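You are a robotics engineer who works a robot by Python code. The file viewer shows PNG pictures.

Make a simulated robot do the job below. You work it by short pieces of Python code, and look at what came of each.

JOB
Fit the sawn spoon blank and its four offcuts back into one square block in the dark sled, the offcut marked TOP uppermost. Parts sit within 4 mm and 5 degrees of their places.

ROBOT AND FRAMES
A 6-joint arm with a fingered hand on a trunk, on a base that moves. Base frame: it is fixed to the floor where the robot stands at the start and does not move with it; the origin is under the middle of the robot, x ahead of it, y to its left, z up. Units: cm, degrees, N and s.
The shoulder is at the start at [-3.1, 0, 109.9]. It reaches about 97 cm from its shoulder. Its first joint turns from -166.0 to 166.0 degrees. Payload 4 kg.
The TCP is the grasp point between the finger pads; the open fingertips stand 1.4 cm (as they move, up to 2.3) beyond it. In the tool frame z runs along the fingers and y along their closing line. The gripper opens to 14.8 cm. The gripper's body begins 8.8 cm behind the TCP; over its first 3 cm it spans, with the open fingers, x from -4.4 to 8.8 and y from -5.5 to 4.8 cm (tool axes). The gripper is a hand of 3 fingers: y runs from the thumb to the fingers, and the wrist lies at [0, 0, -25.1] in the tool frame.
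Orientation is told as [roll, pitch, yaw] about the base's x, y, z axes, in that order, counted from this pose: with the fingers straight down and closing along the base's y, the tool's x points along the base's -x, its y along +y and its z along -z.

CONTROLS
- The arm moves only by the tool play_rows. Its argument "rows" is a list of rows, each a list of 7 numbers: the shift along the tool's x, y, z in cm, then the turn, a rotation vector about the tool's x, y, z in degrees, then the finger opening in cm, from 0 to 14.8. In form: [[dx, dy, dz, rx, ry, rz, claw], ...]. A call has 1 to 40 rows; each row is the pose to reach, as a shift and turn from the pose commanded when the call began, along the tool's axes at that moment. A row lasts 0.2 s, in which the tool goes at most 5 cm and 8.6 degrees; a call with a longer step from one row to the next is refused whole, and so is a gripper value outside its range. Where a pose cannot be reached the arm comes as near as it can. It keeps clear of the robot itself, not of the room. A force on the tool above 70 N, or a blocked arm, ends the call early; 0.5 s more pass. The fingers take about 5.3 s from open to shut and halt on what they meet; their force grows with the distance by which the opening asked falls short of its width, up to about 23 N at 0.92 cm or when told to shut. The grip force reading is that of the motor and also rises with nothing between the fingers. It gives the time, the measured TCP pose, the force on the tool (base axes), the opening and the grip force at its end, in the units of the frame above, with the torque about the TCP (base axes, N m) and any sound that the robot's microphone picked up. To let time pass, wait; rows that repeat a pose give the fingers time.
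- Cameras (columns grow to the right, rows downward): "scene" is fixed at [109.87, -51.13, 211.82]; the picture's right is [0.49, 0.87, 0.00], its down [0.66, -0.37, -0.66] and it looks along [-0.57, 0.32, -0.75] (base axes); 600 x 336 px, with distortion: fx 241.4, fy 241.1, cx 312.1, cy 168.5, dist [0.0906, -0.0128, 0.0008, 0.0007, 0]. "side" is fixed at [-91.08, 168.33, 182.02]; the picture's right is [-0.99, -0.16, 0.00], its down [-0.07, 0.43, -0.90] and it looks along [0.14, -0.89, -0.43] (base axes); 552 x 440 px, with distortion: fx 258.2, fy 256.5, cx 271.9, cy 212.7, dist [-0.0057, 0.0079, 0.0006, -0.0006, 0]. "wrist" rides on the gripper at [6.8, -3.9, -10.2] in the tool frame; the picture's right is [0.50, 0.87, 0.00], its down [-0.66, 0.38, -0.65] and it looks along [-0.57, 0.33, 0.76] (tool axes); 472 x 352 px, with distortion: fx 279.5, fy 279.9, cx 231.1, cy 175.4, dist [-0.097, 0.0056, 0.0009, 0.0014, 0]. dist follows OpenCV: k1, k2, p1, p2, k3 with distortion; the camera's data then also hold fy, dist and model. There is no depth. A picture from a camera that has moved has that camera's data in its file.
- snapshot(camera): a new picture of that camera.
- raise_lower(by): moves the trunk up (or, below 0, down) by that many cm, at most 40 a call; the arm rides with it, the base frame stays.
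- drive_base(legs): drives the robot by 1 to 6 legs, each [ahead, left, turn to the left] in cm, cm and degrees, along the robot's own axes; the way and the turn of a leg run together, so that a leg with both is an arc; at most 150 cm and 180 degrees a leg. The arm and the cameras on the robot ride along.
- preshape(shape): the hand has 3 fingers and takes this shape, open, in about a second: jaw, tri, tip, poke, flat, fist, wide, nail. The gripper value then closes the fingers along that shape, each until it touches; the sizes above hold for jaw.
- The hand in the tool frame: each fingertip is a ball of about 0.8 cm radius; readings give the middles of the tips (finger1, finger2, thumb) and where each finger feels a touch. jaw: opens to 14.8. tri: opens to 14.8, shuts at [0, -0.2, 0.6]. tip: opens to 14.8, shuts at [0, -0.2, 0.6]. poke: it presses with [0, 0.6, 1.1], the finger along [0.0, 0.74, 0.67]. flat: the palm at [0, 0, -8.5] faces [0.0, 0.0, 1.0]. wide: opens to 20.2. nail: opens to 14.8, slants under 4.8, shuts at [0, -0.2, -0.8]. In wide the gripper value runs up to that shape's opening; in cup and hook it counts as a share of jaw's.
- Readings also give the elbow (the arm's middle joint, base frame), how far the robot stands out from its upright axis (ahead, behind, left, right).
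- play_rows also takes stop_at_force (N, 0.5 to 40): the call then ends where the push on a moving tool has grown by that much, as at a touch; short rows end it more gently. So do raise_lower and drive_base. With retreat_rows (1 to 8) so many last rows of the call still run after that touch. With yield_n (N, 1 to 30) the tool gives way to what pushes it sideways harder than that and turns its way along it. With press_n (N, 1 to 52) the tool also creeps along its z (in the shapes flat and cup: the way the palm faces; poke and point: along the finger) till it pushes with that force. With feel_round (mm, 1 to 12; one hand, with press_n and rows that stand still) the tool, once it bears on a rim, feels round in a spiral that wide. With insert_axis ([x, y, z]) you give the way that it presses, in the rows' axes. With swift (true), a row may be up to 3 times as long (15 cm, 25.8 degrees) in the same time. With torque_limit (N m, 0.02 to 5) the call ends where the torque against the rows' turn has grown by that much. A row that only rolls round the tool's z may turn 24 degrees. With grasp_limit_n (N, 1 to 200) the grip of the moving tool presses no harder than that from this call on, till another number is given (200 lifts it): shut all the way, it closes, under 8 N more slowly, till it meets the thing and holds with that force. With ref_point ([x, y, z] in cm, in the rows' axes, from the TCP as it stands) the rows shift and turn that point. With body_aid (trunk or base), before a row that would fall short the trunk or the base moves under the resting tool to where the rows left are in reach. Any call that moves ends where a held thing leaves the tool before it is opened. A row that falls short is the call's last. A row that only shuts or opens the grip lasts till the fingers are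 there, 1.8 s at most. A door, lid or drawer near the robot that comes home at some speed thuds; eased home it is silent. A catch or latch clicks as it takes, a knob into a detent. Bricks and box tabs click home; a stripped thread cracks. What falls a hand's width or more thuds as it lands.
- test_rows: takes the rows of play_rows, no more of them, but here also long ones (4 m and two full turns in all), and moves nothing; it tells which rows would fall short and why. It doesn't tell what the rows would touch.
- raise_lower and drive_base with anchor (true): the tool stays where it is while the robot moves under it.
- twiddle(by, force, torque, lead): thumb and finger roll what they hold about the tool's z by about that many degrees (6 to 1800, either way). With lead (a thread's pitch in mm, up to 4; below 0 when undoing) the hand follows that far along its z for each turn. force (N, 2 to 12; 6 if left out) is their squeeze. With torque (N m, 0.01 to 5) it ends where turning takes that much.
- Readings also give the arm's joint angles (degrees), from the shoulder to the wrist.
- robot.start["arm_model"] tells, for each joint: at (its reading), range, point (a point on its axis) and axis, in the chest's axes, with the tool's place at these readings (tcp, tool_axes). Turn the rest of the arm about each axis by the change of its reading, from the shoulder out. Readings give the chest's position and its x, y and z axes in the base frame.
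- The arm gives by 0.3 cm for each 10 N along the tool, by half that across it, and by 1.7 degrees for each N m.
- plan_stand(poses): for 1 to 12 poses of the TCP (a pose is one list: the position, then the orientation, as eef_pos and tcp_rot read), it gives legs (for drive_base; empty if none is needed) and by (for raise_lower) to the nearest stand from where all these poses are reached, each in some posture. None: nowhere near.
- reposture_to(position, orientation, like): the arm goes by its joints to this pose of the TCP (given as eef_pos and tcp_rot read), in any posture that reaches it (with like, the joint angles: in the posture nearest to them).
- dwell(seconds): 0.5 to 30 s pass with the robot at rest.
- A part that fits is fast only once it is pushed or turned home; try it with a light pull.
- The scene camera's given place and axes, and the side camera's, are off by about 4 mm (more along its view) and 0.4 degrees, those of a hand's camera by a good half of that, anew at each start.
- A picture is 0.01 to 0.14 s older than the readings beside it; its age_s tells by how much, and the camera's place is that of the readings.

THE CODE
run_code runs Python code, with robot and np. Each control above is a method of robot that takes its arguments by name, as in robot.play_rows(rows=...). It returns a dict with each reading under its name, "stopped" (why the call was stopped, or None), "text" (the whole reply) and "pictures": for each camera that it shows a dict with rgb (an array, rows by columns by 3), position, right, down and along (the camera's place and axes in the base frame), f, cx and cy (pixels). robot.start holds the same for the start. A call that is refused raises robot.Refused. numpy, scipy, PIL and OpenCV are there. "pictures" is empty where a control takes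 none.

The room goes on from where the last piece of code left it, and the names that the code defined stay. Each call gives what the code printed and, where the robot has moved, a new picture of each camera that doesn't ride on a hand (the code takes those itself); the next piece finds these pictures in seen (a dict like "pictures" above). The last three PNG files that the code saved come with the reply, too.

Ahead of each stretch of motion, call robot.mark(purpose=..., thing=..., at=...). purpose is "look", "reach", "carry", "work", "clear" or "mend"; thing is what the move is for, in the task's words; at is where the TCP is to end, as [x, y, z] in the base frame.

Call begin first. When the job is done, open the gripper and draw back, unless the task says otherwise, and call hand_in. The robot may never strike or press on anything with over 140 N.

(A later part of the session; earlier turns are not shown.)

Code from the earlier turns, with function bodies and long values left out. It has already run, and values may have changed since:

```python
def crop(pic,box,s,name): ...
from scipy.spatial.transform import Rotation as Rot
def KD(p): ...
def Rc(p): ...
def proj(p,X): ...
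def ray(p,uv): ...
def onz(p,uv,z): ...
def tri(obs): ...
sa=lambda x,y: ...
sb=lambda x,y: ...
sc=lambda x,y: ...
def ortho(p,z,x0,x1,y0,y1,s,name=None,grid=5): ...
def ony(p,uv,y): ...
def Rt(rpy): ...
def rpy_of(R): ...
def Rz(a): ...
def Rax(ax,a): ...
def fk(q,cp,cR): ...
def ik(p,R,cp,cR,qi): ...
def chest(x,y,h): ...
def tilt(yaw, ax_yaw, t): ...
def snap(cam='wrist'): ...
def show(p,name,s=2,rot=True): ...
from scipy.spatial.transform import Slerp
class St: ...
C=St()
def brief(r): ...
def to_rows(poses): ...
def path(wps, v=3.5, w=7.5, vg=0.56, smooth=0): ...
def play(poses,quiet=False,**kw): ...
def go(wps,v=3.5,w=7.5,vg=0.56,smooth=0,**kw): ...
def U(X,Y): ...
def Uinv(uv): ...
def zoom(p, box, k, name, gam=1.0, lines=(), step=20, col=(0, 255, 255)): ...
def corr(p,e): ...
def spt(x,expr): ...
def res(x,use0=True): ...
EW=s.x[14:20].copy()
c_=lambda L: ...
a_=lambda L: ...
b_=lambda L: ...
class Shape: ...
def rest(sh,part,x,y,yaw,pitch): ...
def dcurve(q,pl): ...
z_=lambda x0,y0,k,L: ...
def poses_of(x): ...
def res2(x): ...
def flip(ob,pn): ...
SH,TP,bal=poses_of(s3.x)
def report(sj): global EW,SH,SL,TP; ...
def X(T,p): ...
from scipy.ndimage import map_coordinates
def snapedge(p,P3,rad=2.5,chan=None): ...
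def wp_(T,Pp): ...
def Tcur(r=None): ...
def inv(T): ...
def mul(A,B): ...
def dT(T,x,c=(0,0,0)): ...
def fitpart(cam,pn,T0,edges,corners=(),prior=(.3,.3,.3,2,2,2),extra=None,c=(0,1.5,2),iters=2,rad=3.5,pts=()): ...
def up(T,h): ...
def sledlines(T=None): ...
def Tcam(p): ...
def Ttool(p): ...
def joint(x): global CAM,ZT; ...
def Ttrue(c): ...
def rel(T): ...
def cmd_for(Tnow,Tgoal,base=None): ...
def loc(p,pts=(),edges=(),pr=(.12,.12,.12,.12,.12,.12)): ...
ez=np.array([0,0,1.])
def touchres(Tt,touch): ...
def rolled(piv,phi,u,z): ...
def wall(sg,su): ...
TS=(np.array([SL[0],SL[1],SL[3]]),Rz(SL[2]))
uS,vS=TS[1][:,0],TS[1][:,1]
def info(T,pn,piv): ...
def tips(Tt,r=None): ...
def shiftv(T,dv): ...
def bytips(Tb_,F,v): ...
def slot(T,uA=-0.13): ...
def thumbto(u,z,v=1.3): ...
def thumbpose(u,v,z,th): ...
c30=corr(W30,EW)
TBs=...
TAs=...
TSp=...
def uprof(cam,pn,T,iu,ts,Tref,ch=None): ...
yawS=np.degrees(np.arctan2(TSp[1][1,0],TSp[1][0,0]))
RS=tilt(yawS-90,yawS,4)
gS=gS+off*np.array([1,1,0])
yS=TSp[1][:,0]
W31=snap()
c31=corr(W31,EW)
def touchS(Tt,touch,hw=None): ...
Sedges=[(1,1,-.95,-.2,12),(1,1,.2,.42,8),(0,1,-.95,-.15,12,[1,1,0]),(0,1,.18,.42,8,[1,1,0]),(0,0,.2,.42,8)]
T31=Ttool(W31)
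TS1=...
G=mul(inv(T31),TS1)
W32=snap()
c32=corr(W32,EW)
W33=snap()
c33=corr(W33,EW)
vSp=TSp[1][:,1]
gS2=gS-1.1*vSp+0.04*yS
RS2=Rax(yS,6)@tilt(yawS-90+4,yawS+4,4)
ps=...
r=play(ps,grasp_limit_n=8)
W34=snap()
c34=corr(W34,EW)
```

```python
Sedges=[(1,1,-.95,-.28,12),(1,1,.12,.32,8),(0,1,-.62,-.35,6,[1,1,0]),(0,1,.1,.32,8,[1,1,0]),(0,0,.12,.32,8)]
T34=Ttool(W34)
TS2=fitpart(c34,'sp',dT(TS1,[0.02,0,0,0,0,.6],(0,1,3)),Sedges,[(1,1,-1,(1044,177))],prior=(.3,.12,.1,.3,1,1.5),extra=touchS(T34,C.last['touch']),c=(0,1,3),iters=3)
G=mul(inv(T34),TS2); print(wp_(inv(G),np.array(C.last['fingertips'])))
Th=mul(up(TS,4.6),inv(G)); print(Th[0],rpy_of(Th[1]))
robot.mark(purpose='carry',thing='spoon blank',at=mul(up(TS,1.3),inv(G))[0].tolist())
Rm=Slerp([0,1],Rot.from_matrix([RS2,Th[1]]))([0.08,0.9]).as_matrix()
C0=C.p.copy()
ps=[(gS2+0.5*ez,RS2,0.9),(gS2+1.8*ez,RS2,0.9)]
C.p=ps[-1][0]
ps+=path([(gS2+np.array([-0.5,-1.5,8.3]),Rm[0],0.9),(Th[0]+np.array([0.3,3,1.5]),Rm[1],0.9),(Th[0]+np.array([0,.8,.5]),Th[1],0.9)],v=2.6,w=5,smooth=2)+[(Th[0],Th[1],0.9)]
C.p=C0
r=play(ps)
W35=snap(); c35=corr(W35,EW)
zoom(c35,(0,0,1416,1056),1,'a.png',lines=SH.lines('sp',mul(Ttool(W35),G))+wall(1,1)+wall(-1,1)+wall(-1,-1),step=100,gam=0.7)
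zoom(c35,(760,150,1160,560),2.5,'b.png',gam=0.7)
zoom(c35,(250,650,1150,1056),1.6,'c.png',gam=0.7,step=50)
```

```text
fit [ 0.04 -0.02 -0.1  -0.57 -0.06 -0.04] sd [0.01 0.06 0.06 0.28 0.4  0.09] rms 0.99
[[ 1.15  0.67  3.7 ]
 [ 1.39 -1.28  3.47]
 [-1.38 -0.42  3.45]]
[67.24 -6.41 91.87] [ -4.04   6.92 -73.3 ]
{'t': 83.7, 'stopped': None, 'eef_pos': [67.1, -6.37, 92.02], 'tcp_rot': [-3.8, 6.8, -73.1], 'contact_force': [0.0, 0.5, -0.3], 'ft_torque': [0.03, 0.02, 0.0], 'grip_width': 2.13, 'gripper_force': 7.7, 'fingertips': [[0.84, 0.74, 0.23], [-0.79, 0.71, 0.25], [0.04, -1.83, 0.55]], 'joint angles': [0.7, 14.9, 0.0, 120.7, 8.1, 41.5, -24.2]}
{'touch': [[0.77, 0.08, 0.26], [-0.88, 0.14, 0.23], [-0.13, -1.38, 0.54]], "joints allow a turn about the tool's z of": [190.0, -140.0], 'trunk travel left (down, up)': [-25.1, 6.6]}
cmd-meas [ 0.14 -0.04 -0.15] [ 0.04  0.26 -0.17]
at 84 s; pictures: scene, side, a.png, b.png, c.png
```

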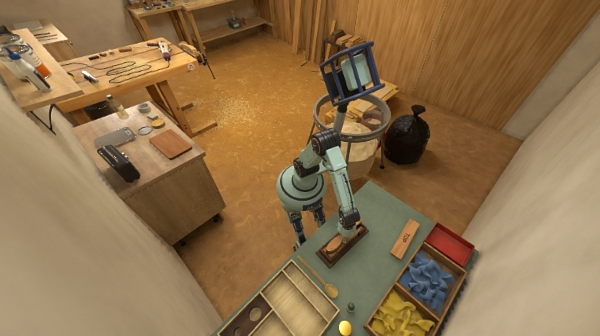

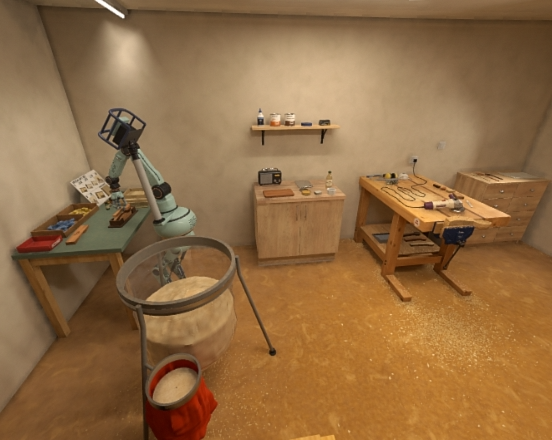

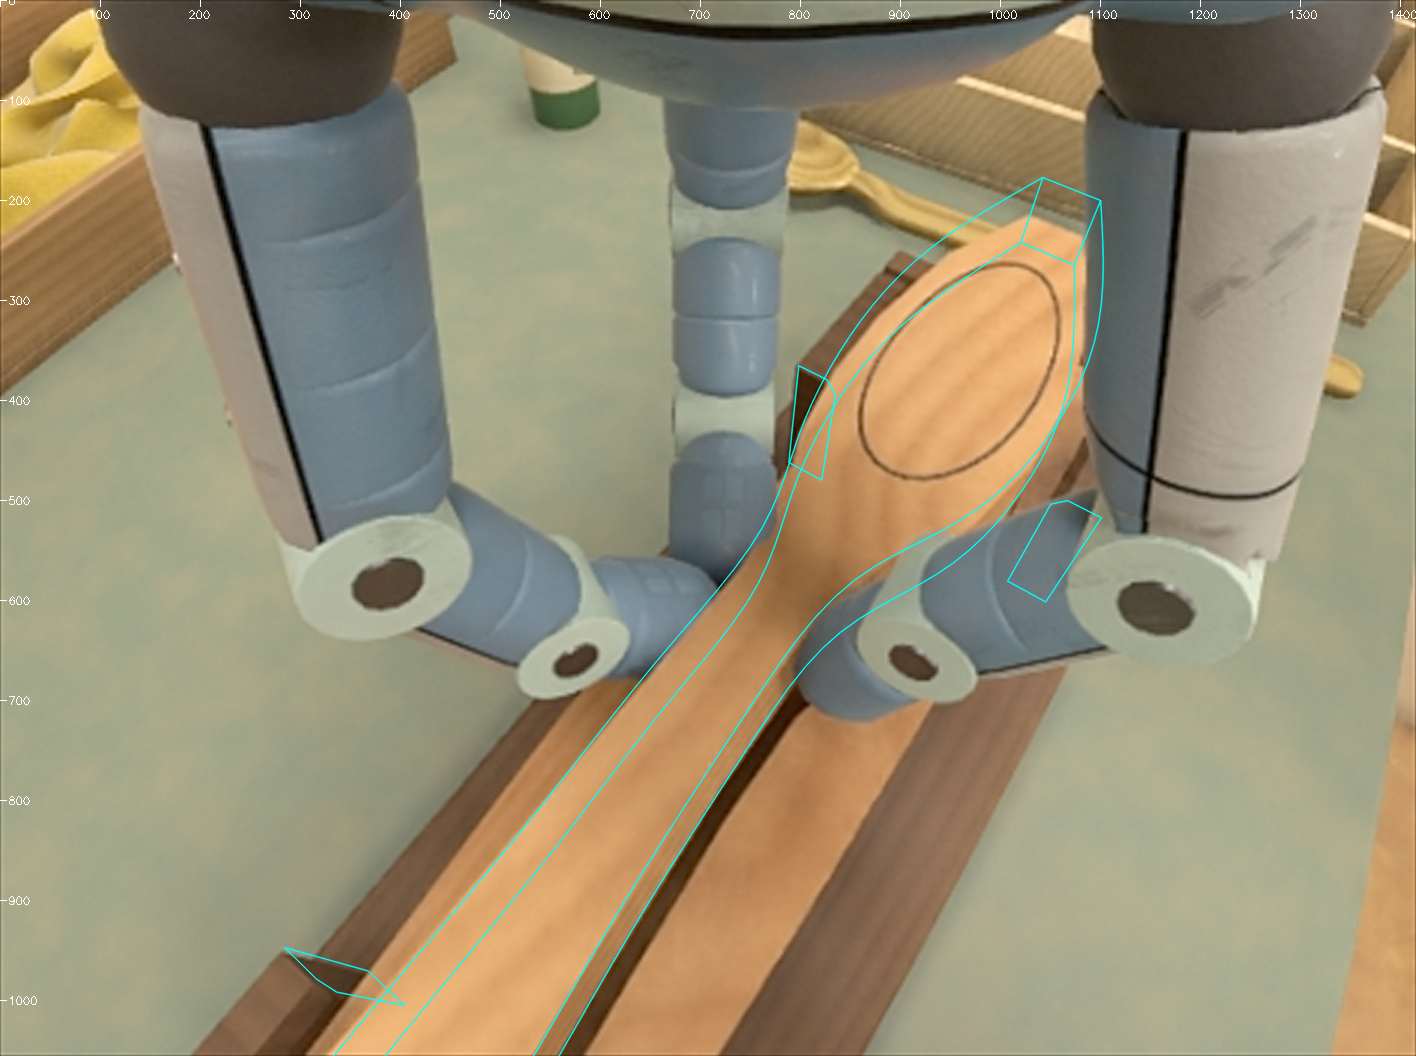

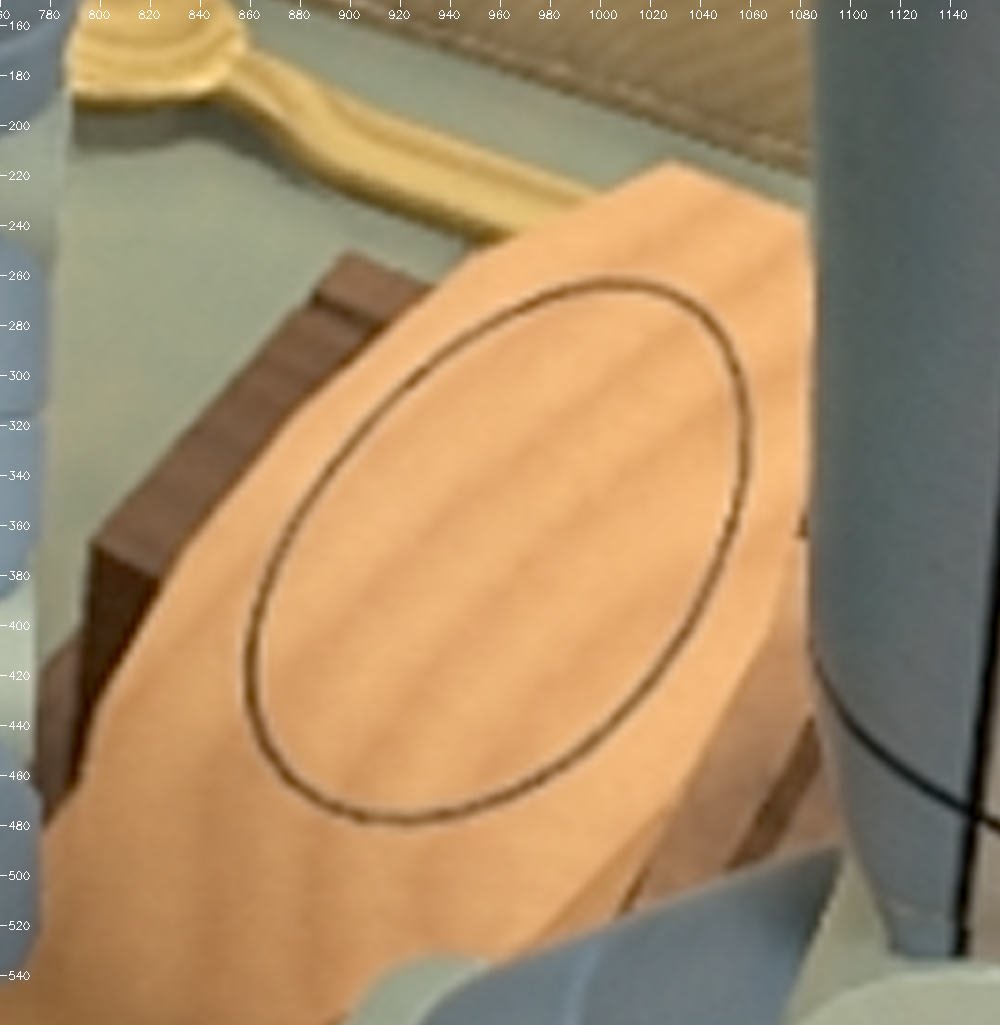

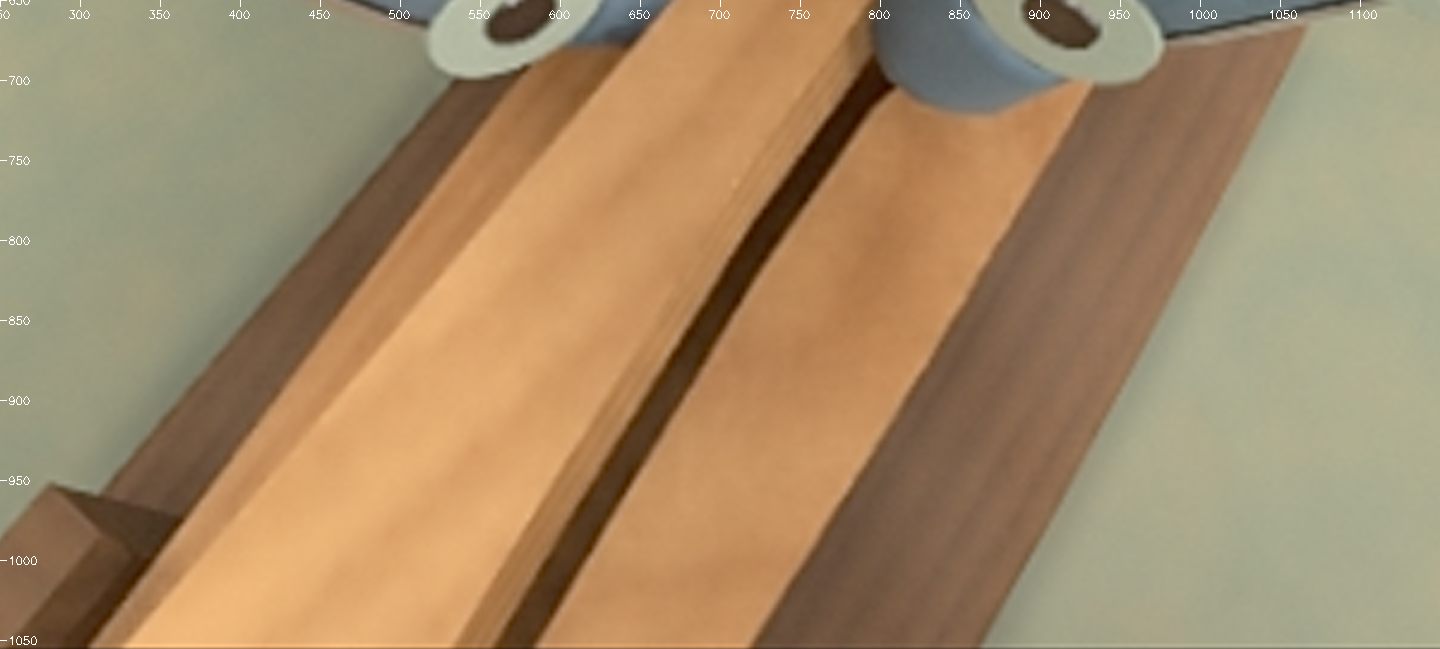

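```python
c35=loc(W35,[('o,c,H',281,950.5),('o,-c,H',796.5,365.5),('o,-p,H',899.5,250)],[('A,2.5,0','A,7,0',6),('-A,-4,0','-A,4,0',8)])
Tt=Ttrue(c35); print(Tt[0],rpy_of(Tt[1]),C.p,rpy_of(C.R))
def oval(cam,T):
    # dark line pixels near the bowl's oval, as image points
    img=np.asarray(cam['rgb']).astype(float).sum(2); out=[]
    for a in np.linspace(0,2*np.pi,48,endpoint=False):
        s_=np.linspace(0.72,1.22,60); u=1.55*s_*np.cos(a); v=OVc+OVr*s_*np.sin(a)
        E=proj(cam,wp_(T,np.c_[u,v,SH.zb(v/13)+SH.th(v/13)])); pr=map_coordinates(img,[E[:,1],E[:,0]],order=3)
        from scipy.signal import find_peaks
        pk,pp=find_peaks(-pr,prominence=40)
        if len(pk): out.append(E[pk[pp['prominences'].argmax()]])
    return np.array(out)
def ontop(cam,T,q):
    Ti=inv(T); o=X(Ti,cam['position']); d=ray(cam,q)@Ti[1].T; z=np.full(len(q),3.2)
    for _ in range(30):
        Pp=o+d*((z-o[2])/d[:,2])[:,None]; z=0.5*z+0.5*(SH.zb(Pp[:,1]/13)+SH.th(Pp[:,1]/13))
    return Pp
ends=ontop(c34,TS2,np.array([U(1040,233),U(900,460)])); print(ends); OVc=ends[:,1].mean(); OVr=abs(ends[0,1]-ends[1,1])/2
OV={}
for k,c,T in (('30',c30,TSp),('31',c31,TS1),('34',c34,TS2)):
    OV[k]=ontop(c,T,oval(c,T)); print(k,len(OV[k]),OV[k].min(0),OV[k].max(0))
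m_=lambda L:z_(250,650,1.6,L)
T0=dT(mul(Tt,G),[0,0,-0.1,3.5,0,0],(0,-.3,3.5))
T1=fitpart(c35,'sp',T0,[],[(1,1,-1,(1028,213.5))],prior=(.15,.1,.15,3,3,2),extra=touchS(Tt,C.last['touch']),c=(0,-.3,3.5),pts=[(1,1,0,.6,m_([(640,42),(560,135),(480,222),(390,322),(300,428),(210,540),(122,648)])),(0,0,-.1,.6,m_([(872,62),(800,160),(750,222),(680,330),(600,468),(540,570),(497,648)])),(0,1,0,.6,m_([(735,185),(660,300),(560,470),(455,648)]))],iters=1)
print(rel(T1))
q35=oval(c35,T1); ov=np.r_[OV['34'],OV['34'][:1]]; tr=touchS(Tt,C.last['touch'])
ex=lambda T:list(dcurve(q35,proj(c35,wp_(T,ov)))/0.6)+tr(T)
T2=fitpart(c35,'sp',T1,[(1,1,-.95,-.35,12,[1,1,0]),(1,1,.12,.32,8,[1,1,1]),(0,1,.12,.32,8,[1,1,1]),(0,0,.1,.36,8,[1,1,0])],[(1,1,-1,(1028,213.5))],prior=(.15,.1,.15,2,2,2),extra=ex,c=(0,-.3,3.5),iters=3,rad=2.5)
print(rel(T2)); G2=mul(inv(Tt),T2); print(wp_(inv(G2),np.array(C.last['fingertips'])))
zoom(c35,(250,150,1150,1056),1.3,'a.png',lines=SH.lines('sp',T2)+[wp_(T2,ov)]+[wp_(TAs,SH.edge('A',i,1,np.linspace(-.2,.6,20))) for i in(0,1)]+[wp_(TBs,SH.edge('B',1,1,np.linspace(0,.7,20)))],step=100,gam=0.8)
```

```text
loc [-0.03  0.05  0.02 -0.01 -0.   -0.11] rms 0.55
[67.06 -6.27 92.  ] [ -3.75   6.71 -73.19] [67.24 -6.41 91.87] [ -4.04   6.92 -73.3 ]
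[[  0.07 -11.55   3.7 ]
 [ -0.15  -4.71   2.91]]
30 48 [ -1.65 -11.46   2.85] [ 1.64 -4.63  3.68]
31 48 [ -1.65 -11.49   2.85] [ 1.65 -4.66  3.69]
34 48 [ -1.65 -11.52   2.85] [ 1.65 -4.71  3.7 ]
fit [-0.05  0.05  0.1   1.    0.45  0.31] sd [0.02 0.09 0.08 0.33 0.57 0.14] rms 1.41
(array([-0.21,  0.47,  4.77]), array([4.31, 0.14, 0.41]))
fit [ 0.02 -0.06 -0.08 -0.26 -0.89  0.09] sd [0.01 0.04 0.05 0.22 0.39 0.06] rms 0.89
(array([-0.14,  0.41,  4.68]), array([ 4.06, -0.75,  0.47]))
[[ 1.19  0.58  3.69]
 [ 1.27 -1.05  3.6 ]
 [-1.34 -0.4   3.55]]
at 84 s; pictures: a.png
```

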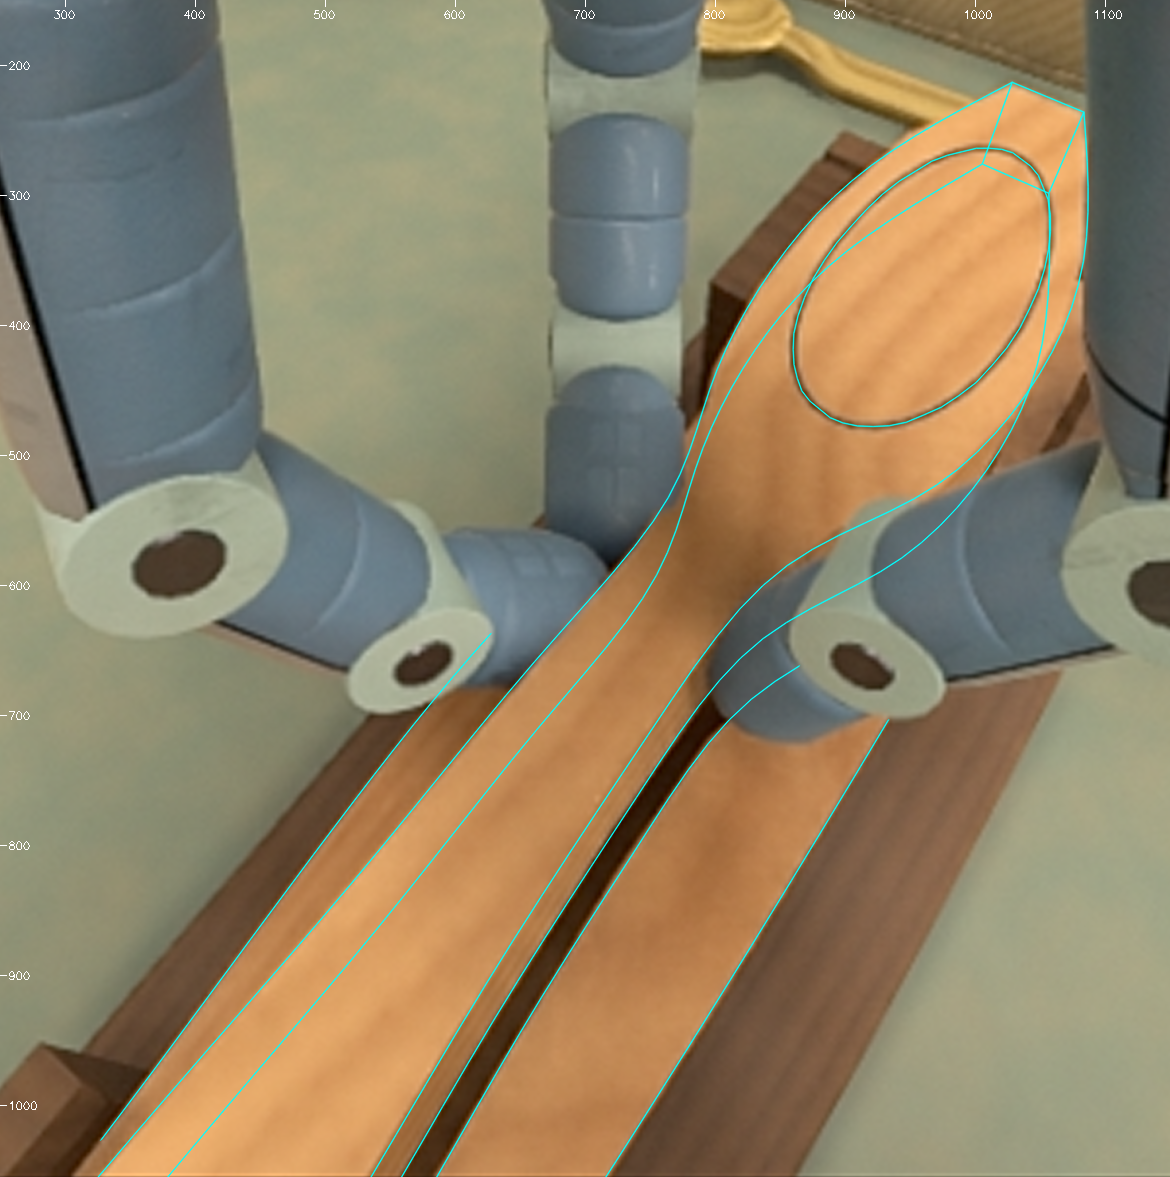

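```python
G=G2
TG=(TS[0]+0.02*uS+0.03*vS,TS[1])
b1=cmd_for(T2,up(TG,3.6)); b2=cmd_for(T2,up(TG,2.2))
r=go([(*b1,0.9),(*b2,0.9)],v=0.5,stop_at_force=4)
W36=snap(); c36=corr(W36,EW)
zoom(c36,(0,0,1416,1056),1,'a.png',lines=SH.lines('sp',mul(Ttool(W36),G))+wall(1,1)+wall(-1,1)+wall(-1,-1),step=100,gam=0.7)
zoom(c36,(760,150,1160,560),2.5,'b.png',gam=0.7)
zoom(c36,(200,650,1100,1056),1.6,'c.png',gam=0.7,step=50)
```

```text
{'t': 85.2, 'stopped': None, 'eef_pos': [67.38, -6.36, 89.46], 'tcp_rot': [-4.7, 2.7, -73.6], 'contact_force': [1.3, 0.9, -0.5], 'ft_torque': [0.02, -0.02, -0.01], 'grip_width': 2.13, 'gripper_force': 8.2, 'fingertips': [[0.84, 0.74, 0.23], [-0.79, 0.71, 0.25], [0.04, -1.83, 0.55]], 'joint angles': [-1.6, 18.0, 0.0, 120.9, 1.9, 37.5, -16.5]}
{'touch': [[0.75, 0.11, 0.33], [-0.88, 0.1, 0.26], [-0.07, -1.35, 0.49]], "joints allow a turn about the tool's z of": [190.0, -150.0], 'trunk travel left (down, up)': [-25.1, 6.6]}
cmd-meas [ 0.08 -0.12 -0.03] [ 0.11  0.44 -0.24]
at 85 s; pictures: scene, side, a.png, b.png, c.png
```

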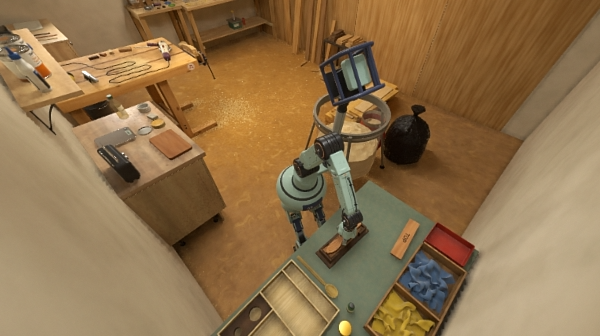

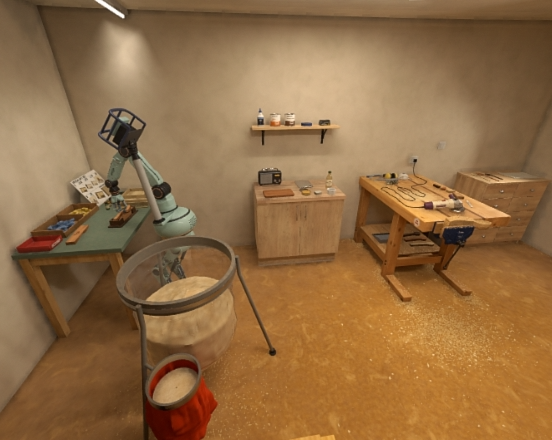

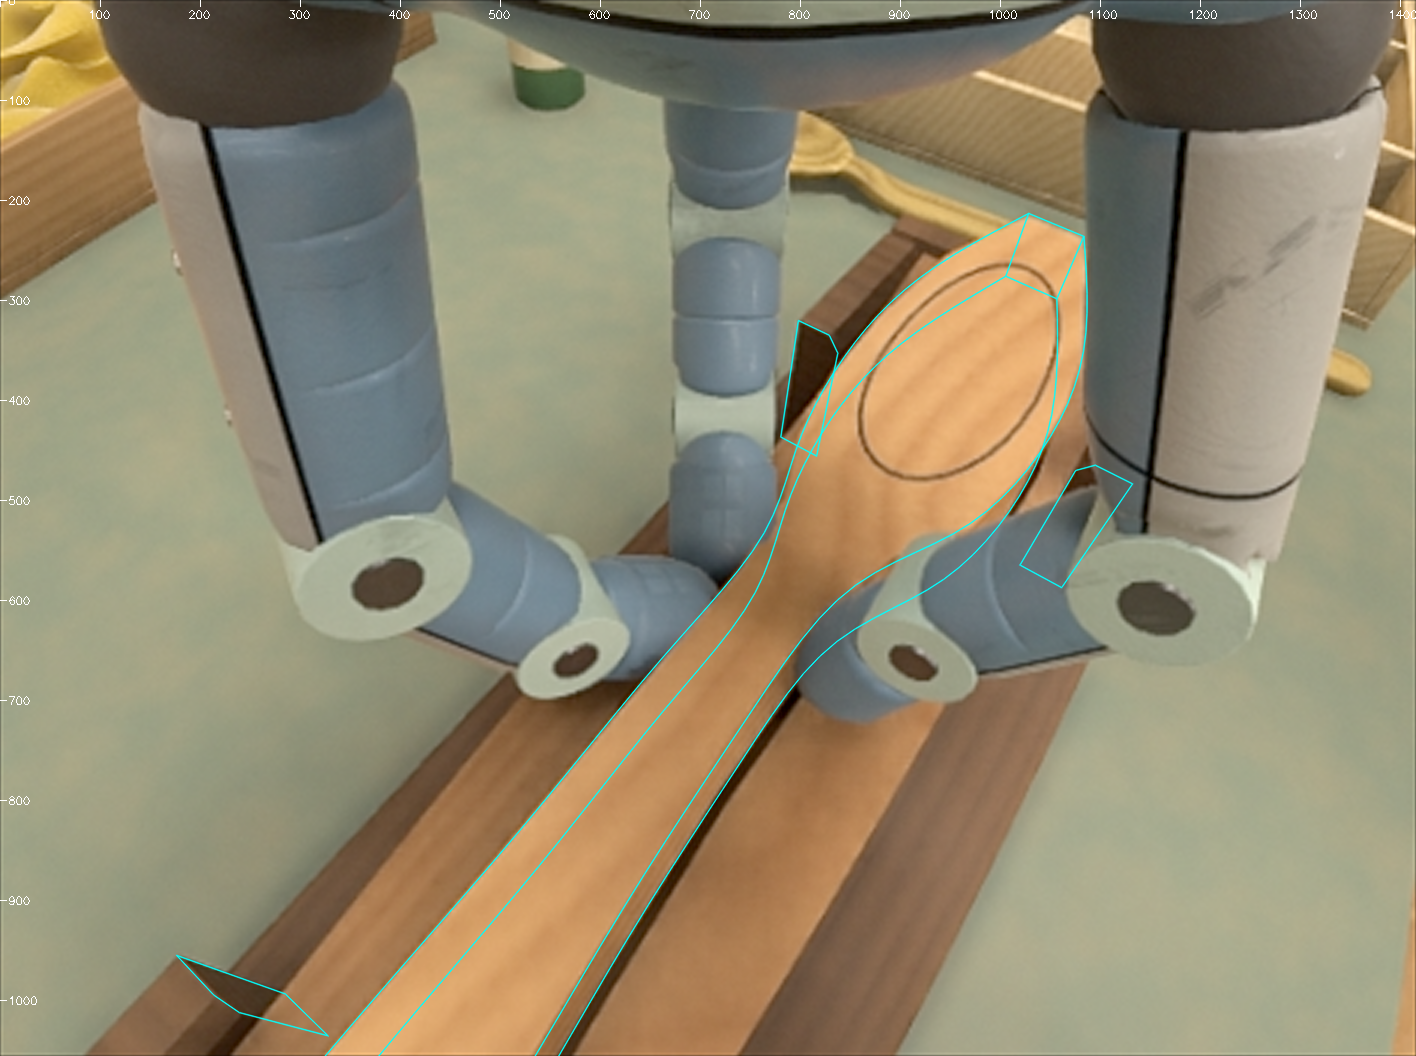

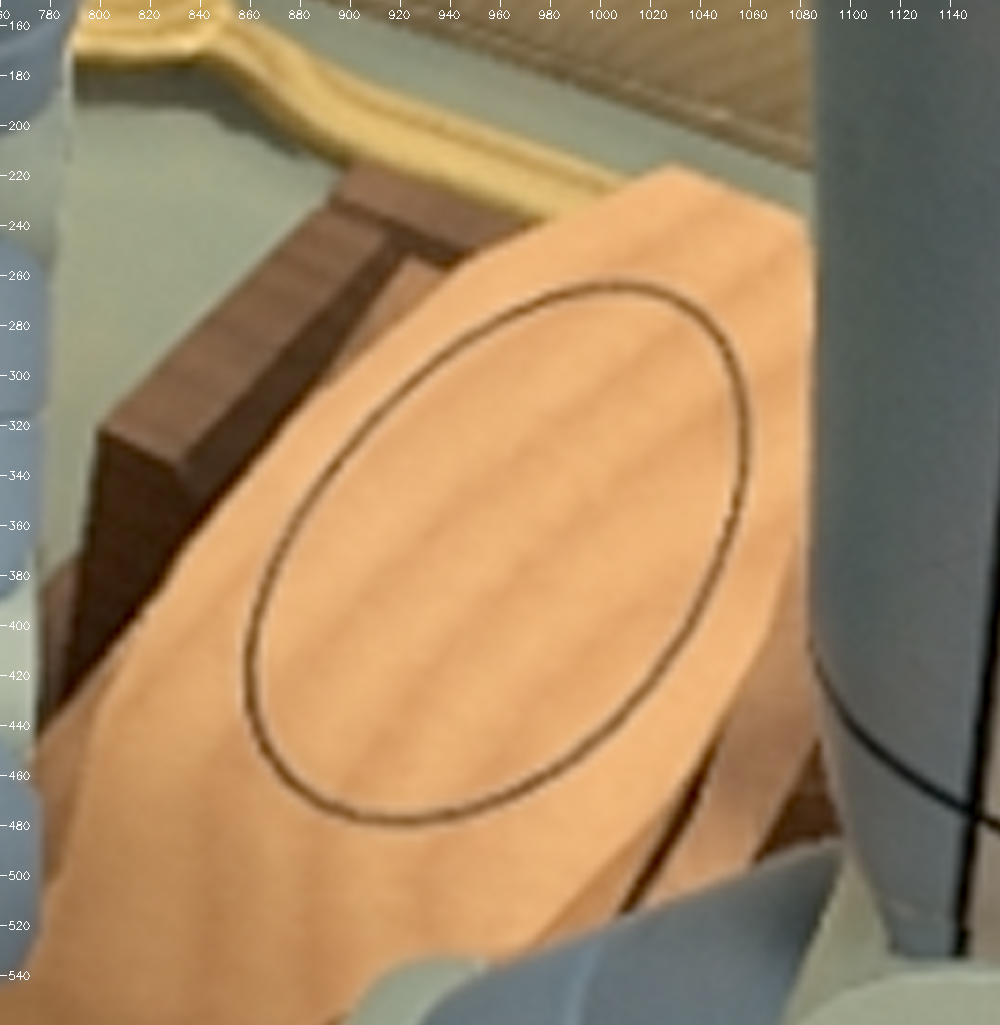

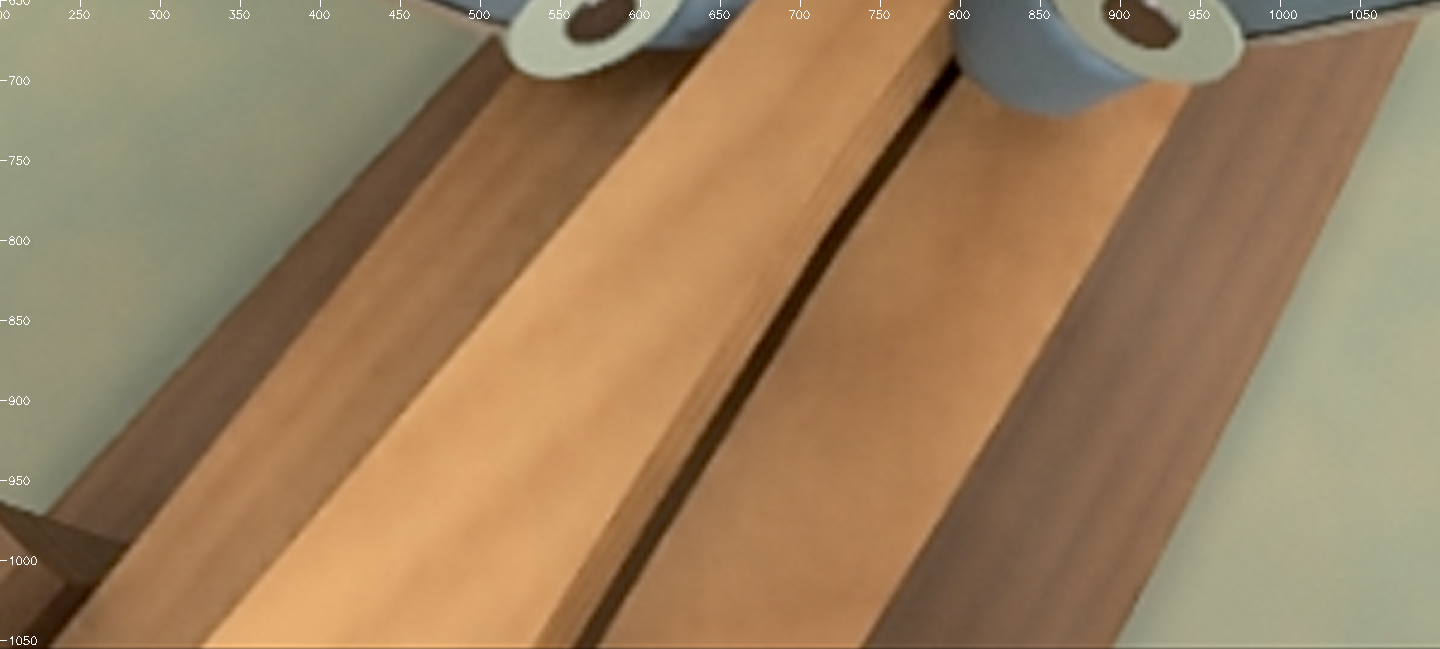

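```python
c36=loc(W36,[('o,c,H',175,956),('o,-c,H',799,320.5),('o,-p,H',902,214)],[('A,2.5,0','A,7,0',6),('-A,-3,0','-A,4,0',8)])
Tt=Ttrue(c36); T3=mul(Tt,G); print(rel(T3)); print(tips(Tt))
e=rel(T3)
if abs(e[0][0])<0.2 and abs(e[0][1])<0.25 and abs(e[1][2])<0.7:
    b1=cmd_for(T3,up(TG,2.0)); b2=cmd_for(T3,up(TG,1.3))
    r=play([(*b1,0.9),((b1[0]+b2[0])/2,b1[1],0.9),(b2[0]+0.12*ez,b2[1],0.9),(*b2,0.9)],stop_at_force=4)
    W37=snap(); c37=corr(W37,EW)
    zoom(c37,(0,0,1416,1056),1,'a.png',lines=SH.lines('sp',mul(Ttool(W37),G))+wall(1,1)+wall(-1,1)+wall(-1,-1),step=100,gam=0.7)
    zoom(c37,(760,150,1160,560),2.5,'b.png',gam=0.7)
    zoom(c37,(200,650,1100,1056),1.6,'c.png',gam=0.7,step=50)
    print(rel(mul(Ttool(W37),G)))
```

```text
loc [ 0.01  0.03 -0.01  0.02 -0.03 -0.12] rms 0.76
(array([ 0.05, -0.11,  2.14]), array([ 0.02, -0.12,  0.03]))
[[ 1.23  0.46  5.84]
 [ 1.31 -1.16  5.74]
 [-1.29 -0.51  5.69]]
{'t': 86.3, 'stopped': None, 'eef_pos': [67.36, -6.22, 88.7], 'tcp_rot': [-4.7, 2.7, -73.6], 'contact_force': [-0.8, -2.0, 2.2], 'ft_torque': [-0.01, 0.07, -0.01], 'grip_width': 2.13, 'gripper_force': 8.1, 'fingertips': [[0.6, 0.66, 0.17], [-0.79, 0.71, 0.25], [0.04, -1.83, 0.55]], 'joint angles': [-1.8, 19.0, 0.0, 121.3, 1.9, 36.3, -16.5]}
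{'touch': [[0.65, 0.23, 0.28], [-0.79, 0.25, 0.33], [0.05, -1.63, 0.87]], "joints allow a turn about the tool's z of": [190.0, -150.0], 'trunk travel left (down, up)': [-25.1, 6.6]}
cmd-meas [ 0.05 -0.12 -0.12] [ 0.06  0.55 -0.27]
(array([-0.  ,  0.03,  1.33]), array([ 0.02, -0.08,  0.19]))
at 86 s; pictures: scene, side, a.png, b.png, c.png
```

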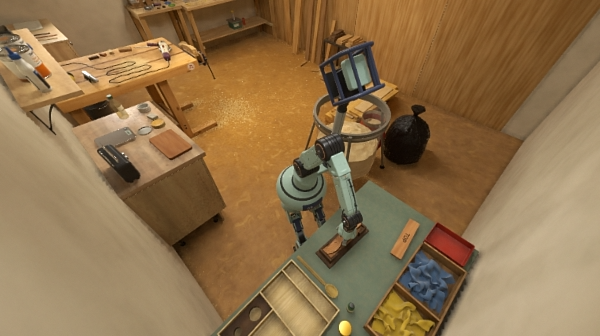

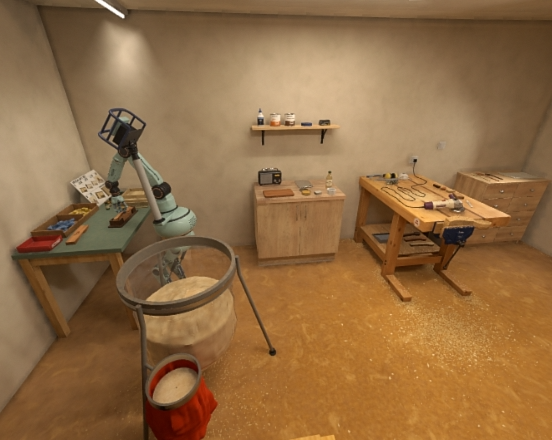

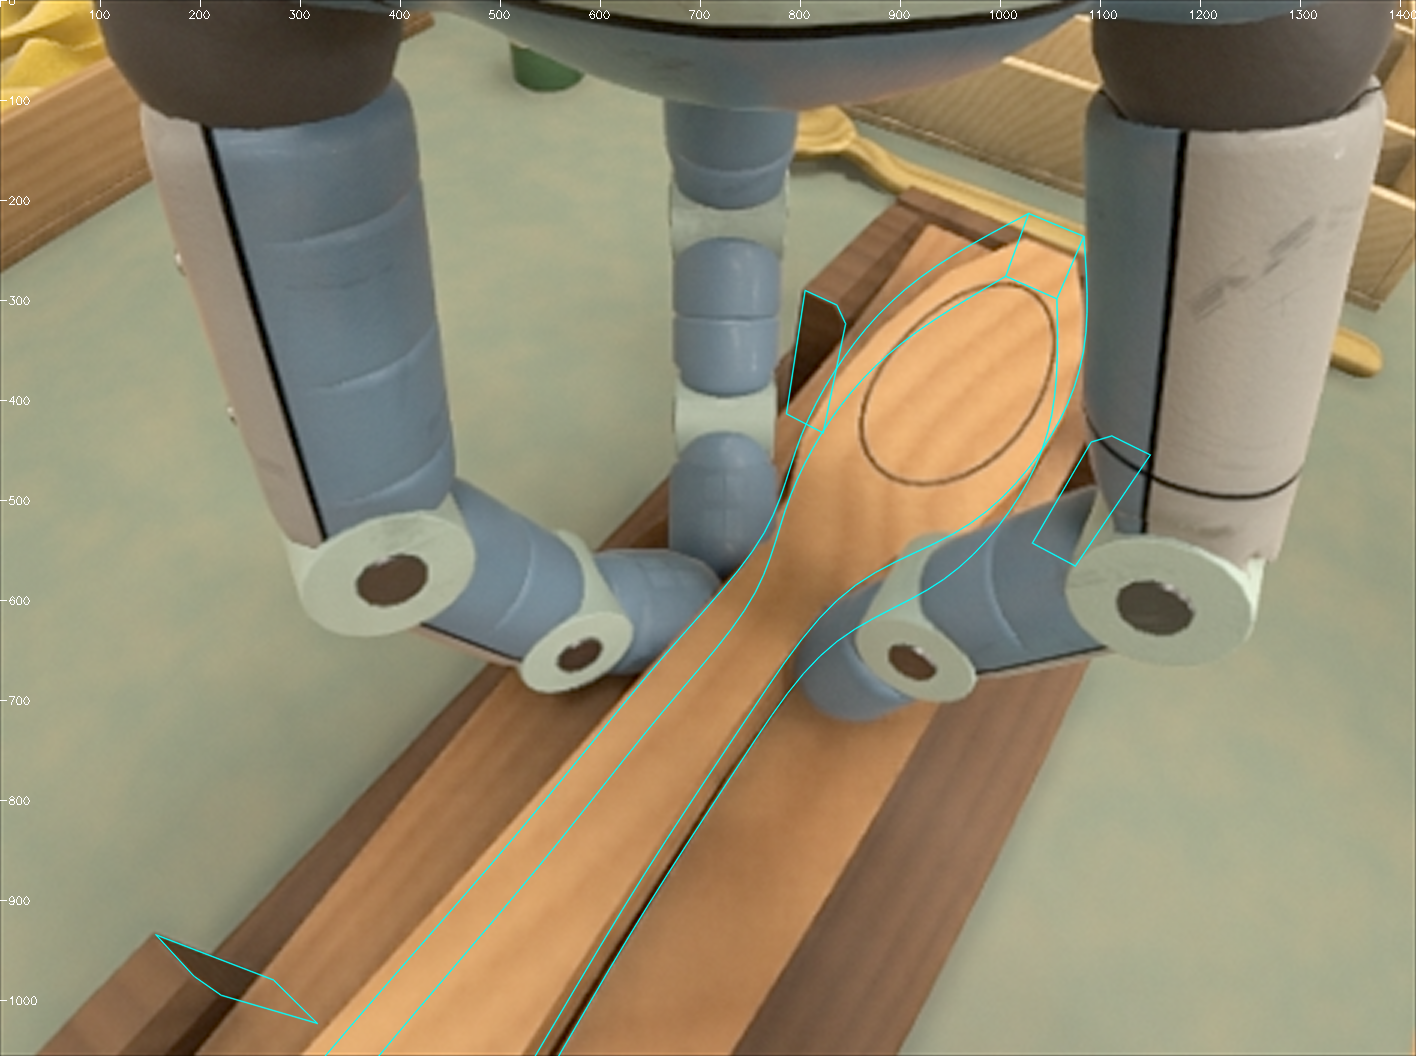

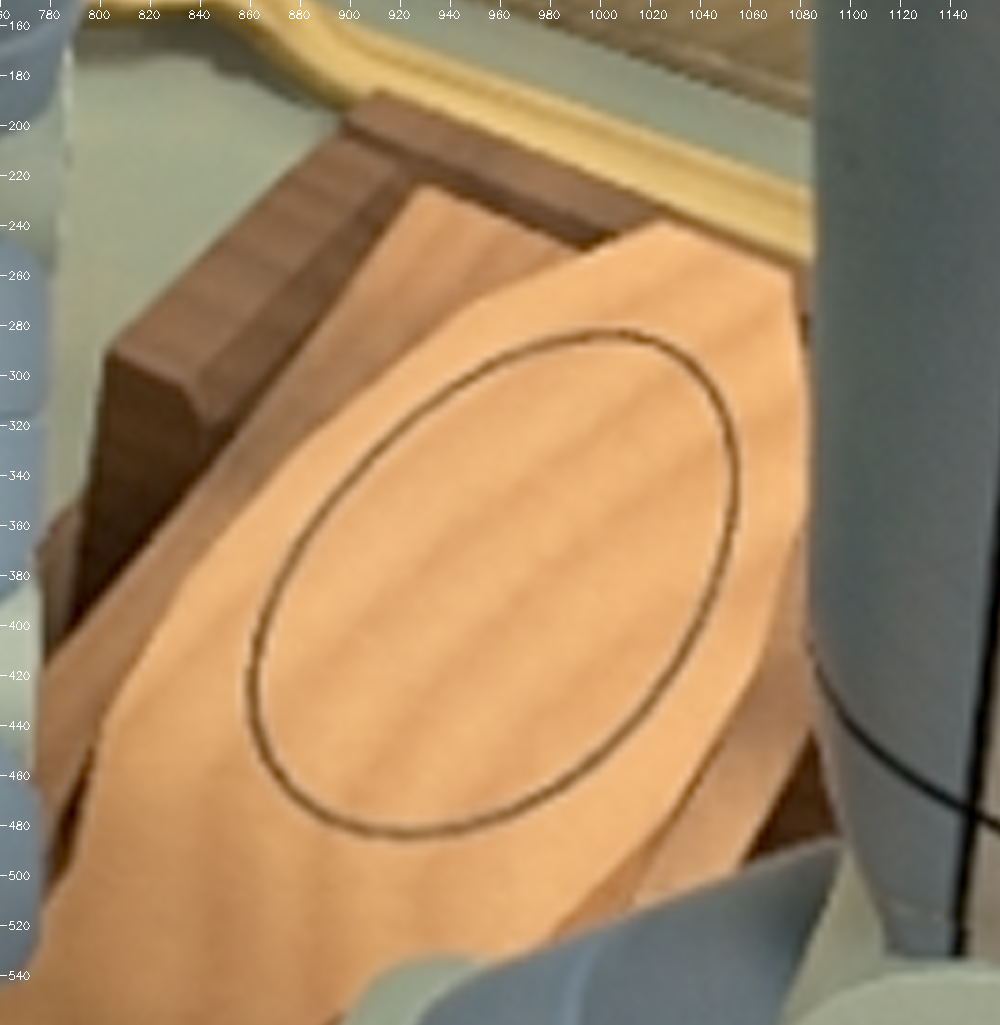

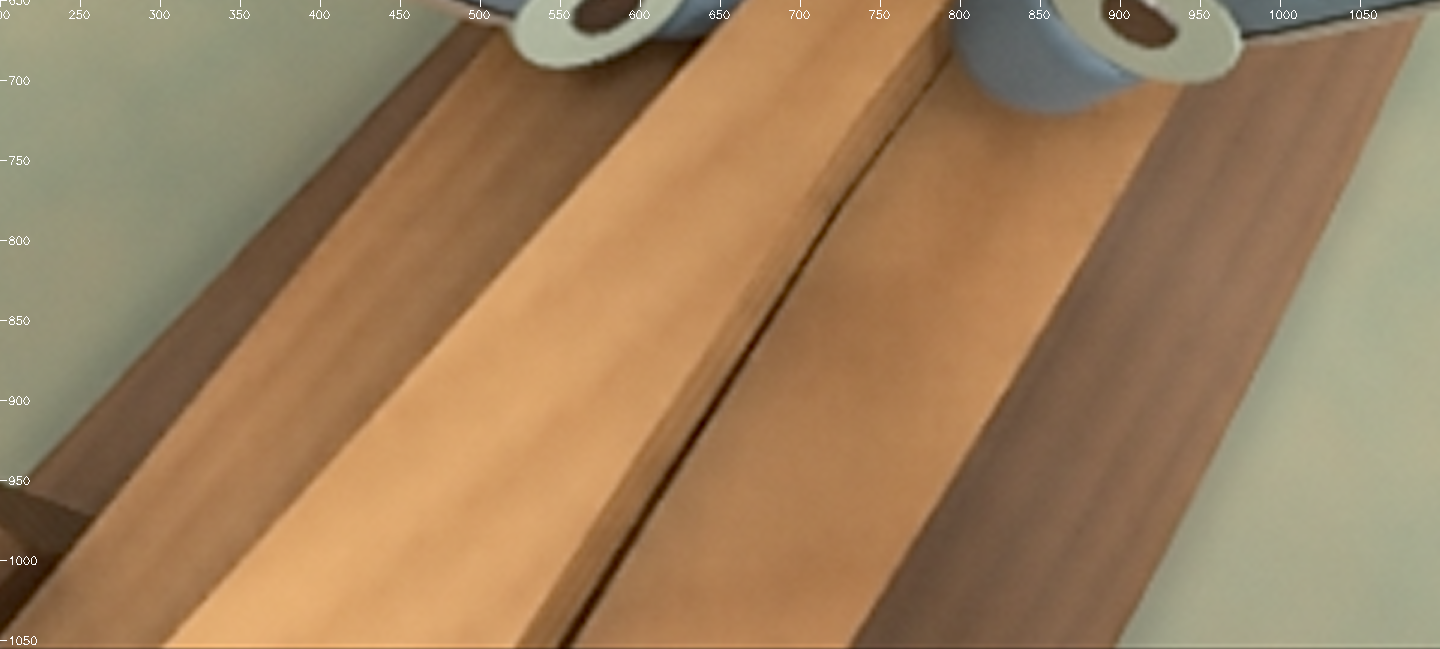

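```python
c37=loc(W37,[('o,c,H',154,933),('o,-c,H',802,289.5),('o,-p,H',910,185)],[('A,2.5,0','A,7,0',6),('-A,-2,0','-A,4,0',8)])
Tt=Ttrue(c37)
T0=dT(mul(Tt,G),[0,0,0,2.3,0,-0.6],(0,-.3,3.5))
q37=oval(c37,T0); print(len(q37))
m_=lambda L:z_(200,650,1.6,L)
ex=lambda T:list(dcurve(q37,proj(c37,wp_(T,ov)))/0.6)
T4=fitpart(c37,'sp',T0,[],[(1,1,-1,(1026.5,237)),(0,1,-1,(1077,259))],prior=(.1,.1,.1,3,3,2),extra=ex,c=(0,-.3,3.5),pts=[(1,1,0,.6,m_([(640,117),(560,210),(440,343),(300,492),(160,648)])),(0,0,-.1,.6,m_([(930,78),(818,238),(740,355),(640,513),(556,648)])),(0,1,0,.6,m_([(800,220),(700,365),(600,520),(514,648)]))],iters=1)
T4=fitpart(c37,'sp',T4,[(1,1,.12,.32,8,[1,1,1]),(0,1,.12,.32,8,[1,1,1])],[(1,1,-1,(1026.5,237)),(0,1,-1,(1077,259))],prior=(.1,.1,.1,2,1,2),extra=ex,c=(0,-.3,3.5),iters=2,rad=2.5)
print(rel(T4)); Q=mul(inv(TS),T4)
for v in (-13,-7,0,6,13):
    p=np.array([0,v,float(SH.zb(v/13))]); print(v,X(Q,p)-p)
print(tips(Tt))
TAn=fitpart(c37,'A',TAs,[(0,1,.0,.33,10,None)],[],prior=(.2,.05,.03,.1,.3,.5),c=(-2,0,2.2)); print('A',rel(TAn))
TBn=fitpart(c37,'B',TBs,[(1,1,.25,.55,10,None)],[(1,1,-1,(929,223))],prior=(.2,.1,.03,.1,.3,.5),c=(2,0,2.2)); print('B',rel(TBn))
crop(seen['scene'],(310,205,380,275),12,'a.png')
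```

```text
loc [-0.05  0.01 -0.05 -0.03 -0.02 -0.11] rms 0.57
48
fit [-0.   -0.13  0.03  1.01 -0.86  0.18] sd [0.02 0.04 0.05 0.2  0.46 0.07] rms 0.47
fit [ 0.04 -0.06 -0.1  -0.35  0.71 -0.13] sd [0.02 0.05 0.06 0.22 0.68 0.1 ] rms 0.49
(array([0.  , 0.03, 1.32]), array([ 3.04, -0.29, -0.43]))
-13 [-0.1  -0.07  0.63]
-7 [-0.05 -0.01  0.95]
0 [-0.01 -0.08  1.32]
6 [ 0.04 -0.06  1.64]
13 [ 0.09 -0.04  2.01]
[[ 1.07  0.36  5.13]
 [ 1.22 -1.01  4.97]
 [-1.39 -0.37  4.92]]
fit [-0.    0.   -0.    0.    0.    0.14] sd [0.02 0.05 0.03 0.1  0.3  0.28] rms 0.1
A (array([-0.08,  0.03,  0.02]), array([ 0.02, -0.03, -0.04]))
fit [ 0.   -0.05  0.01 -0.02 -0.03  0.02] sd [0.02 0.07 0.03 0.1  0.3  0.13] rms 0.24
B (array([0.13, 0.01, 0.01]), array([-0.01, -0.25, -0.02]))
at 86 s; pictures: a.png
```

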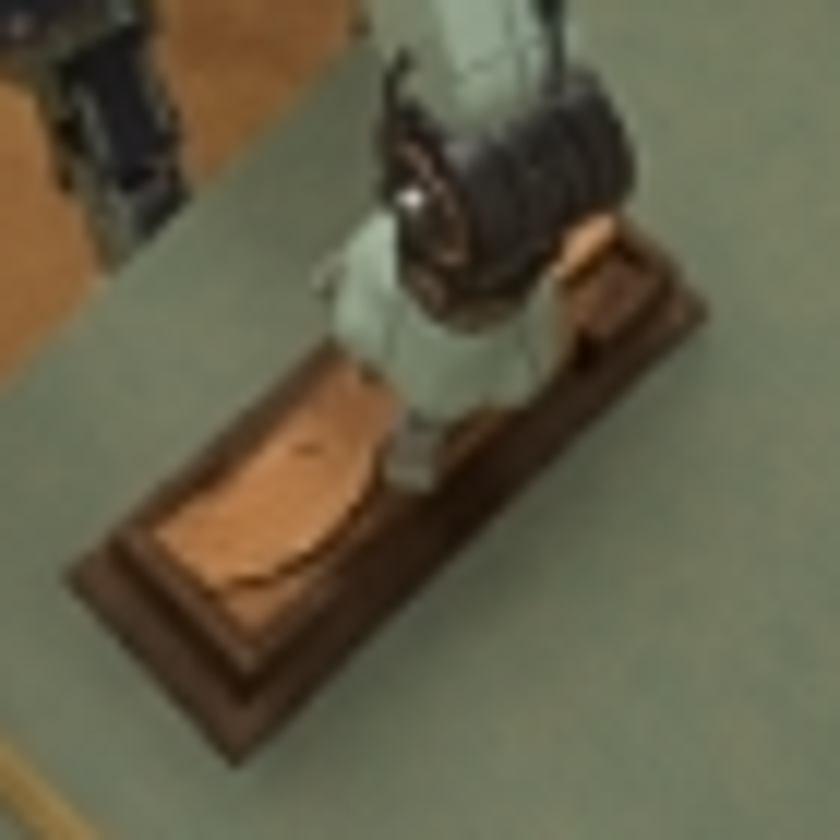

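```python
p0=C.p.copy()
robot.mark(purpose='clear',thing='spoon blank',at=(p0+2*ez).tolist())
r=play([(p0+0.1*ez,C.R,2.2),(p0+0.25*ez,C.R,2.7),(p0+0.4*ez,C.R,3.2),(p0+0.55*ez,C.R,3.7),(p0+0.7*ez,C.R,4.2),(p0+1.2*ez,C.R,4.7),(p0+2*ez,C.R,5.2)])
W38=snap(); c38=corr(W38,EW)
zoom(c38,(0,0,1416,1056),1,'a.png',lines=[wp_(TG,SH.edge('sp',i,1,np.linspace(-1,.7,40))) for i in (0,1)]+[wp_(TG,ov)]+wall(1,1)+wall(-1,1),step=100,gam=0.7)
zoom(c38,(0,0,1416,1056),1,'b.png',step=100,gam=0.8)
```

```text
{'t': 88.1, 'stopped': None, 'eef_pos': [67.34, -6.2, 90.55], 'tcp_rot': [-4.6, 2.7, -73.6], 'contact_force': [0.3, 0.5, -0.2], 'ft_torque': [0.03, 0.0, -0.02], 'grip_width': 5.26, 'gripper_force': 0.1, 'fingertips': [[2.87, 1.71, 0.64], [-2.97, 1.68, 0.63], [0.03, -3.34, 0.62]], 'joint angles': [-1.8, 16.5, 0.0, 121.0, 1.8, 38.9, -16.2]}
{"joints allow a turn about the tool's z of": [190.0, -150.0], 'trunk travel left (down, up)': [-25.1, 6.6]}
cmd-meas [ 0.07 -0.14  0.03] [ 0.03  0.64 -0.27]
at 88 s; pictures: scene, side, a.png, b.png
```

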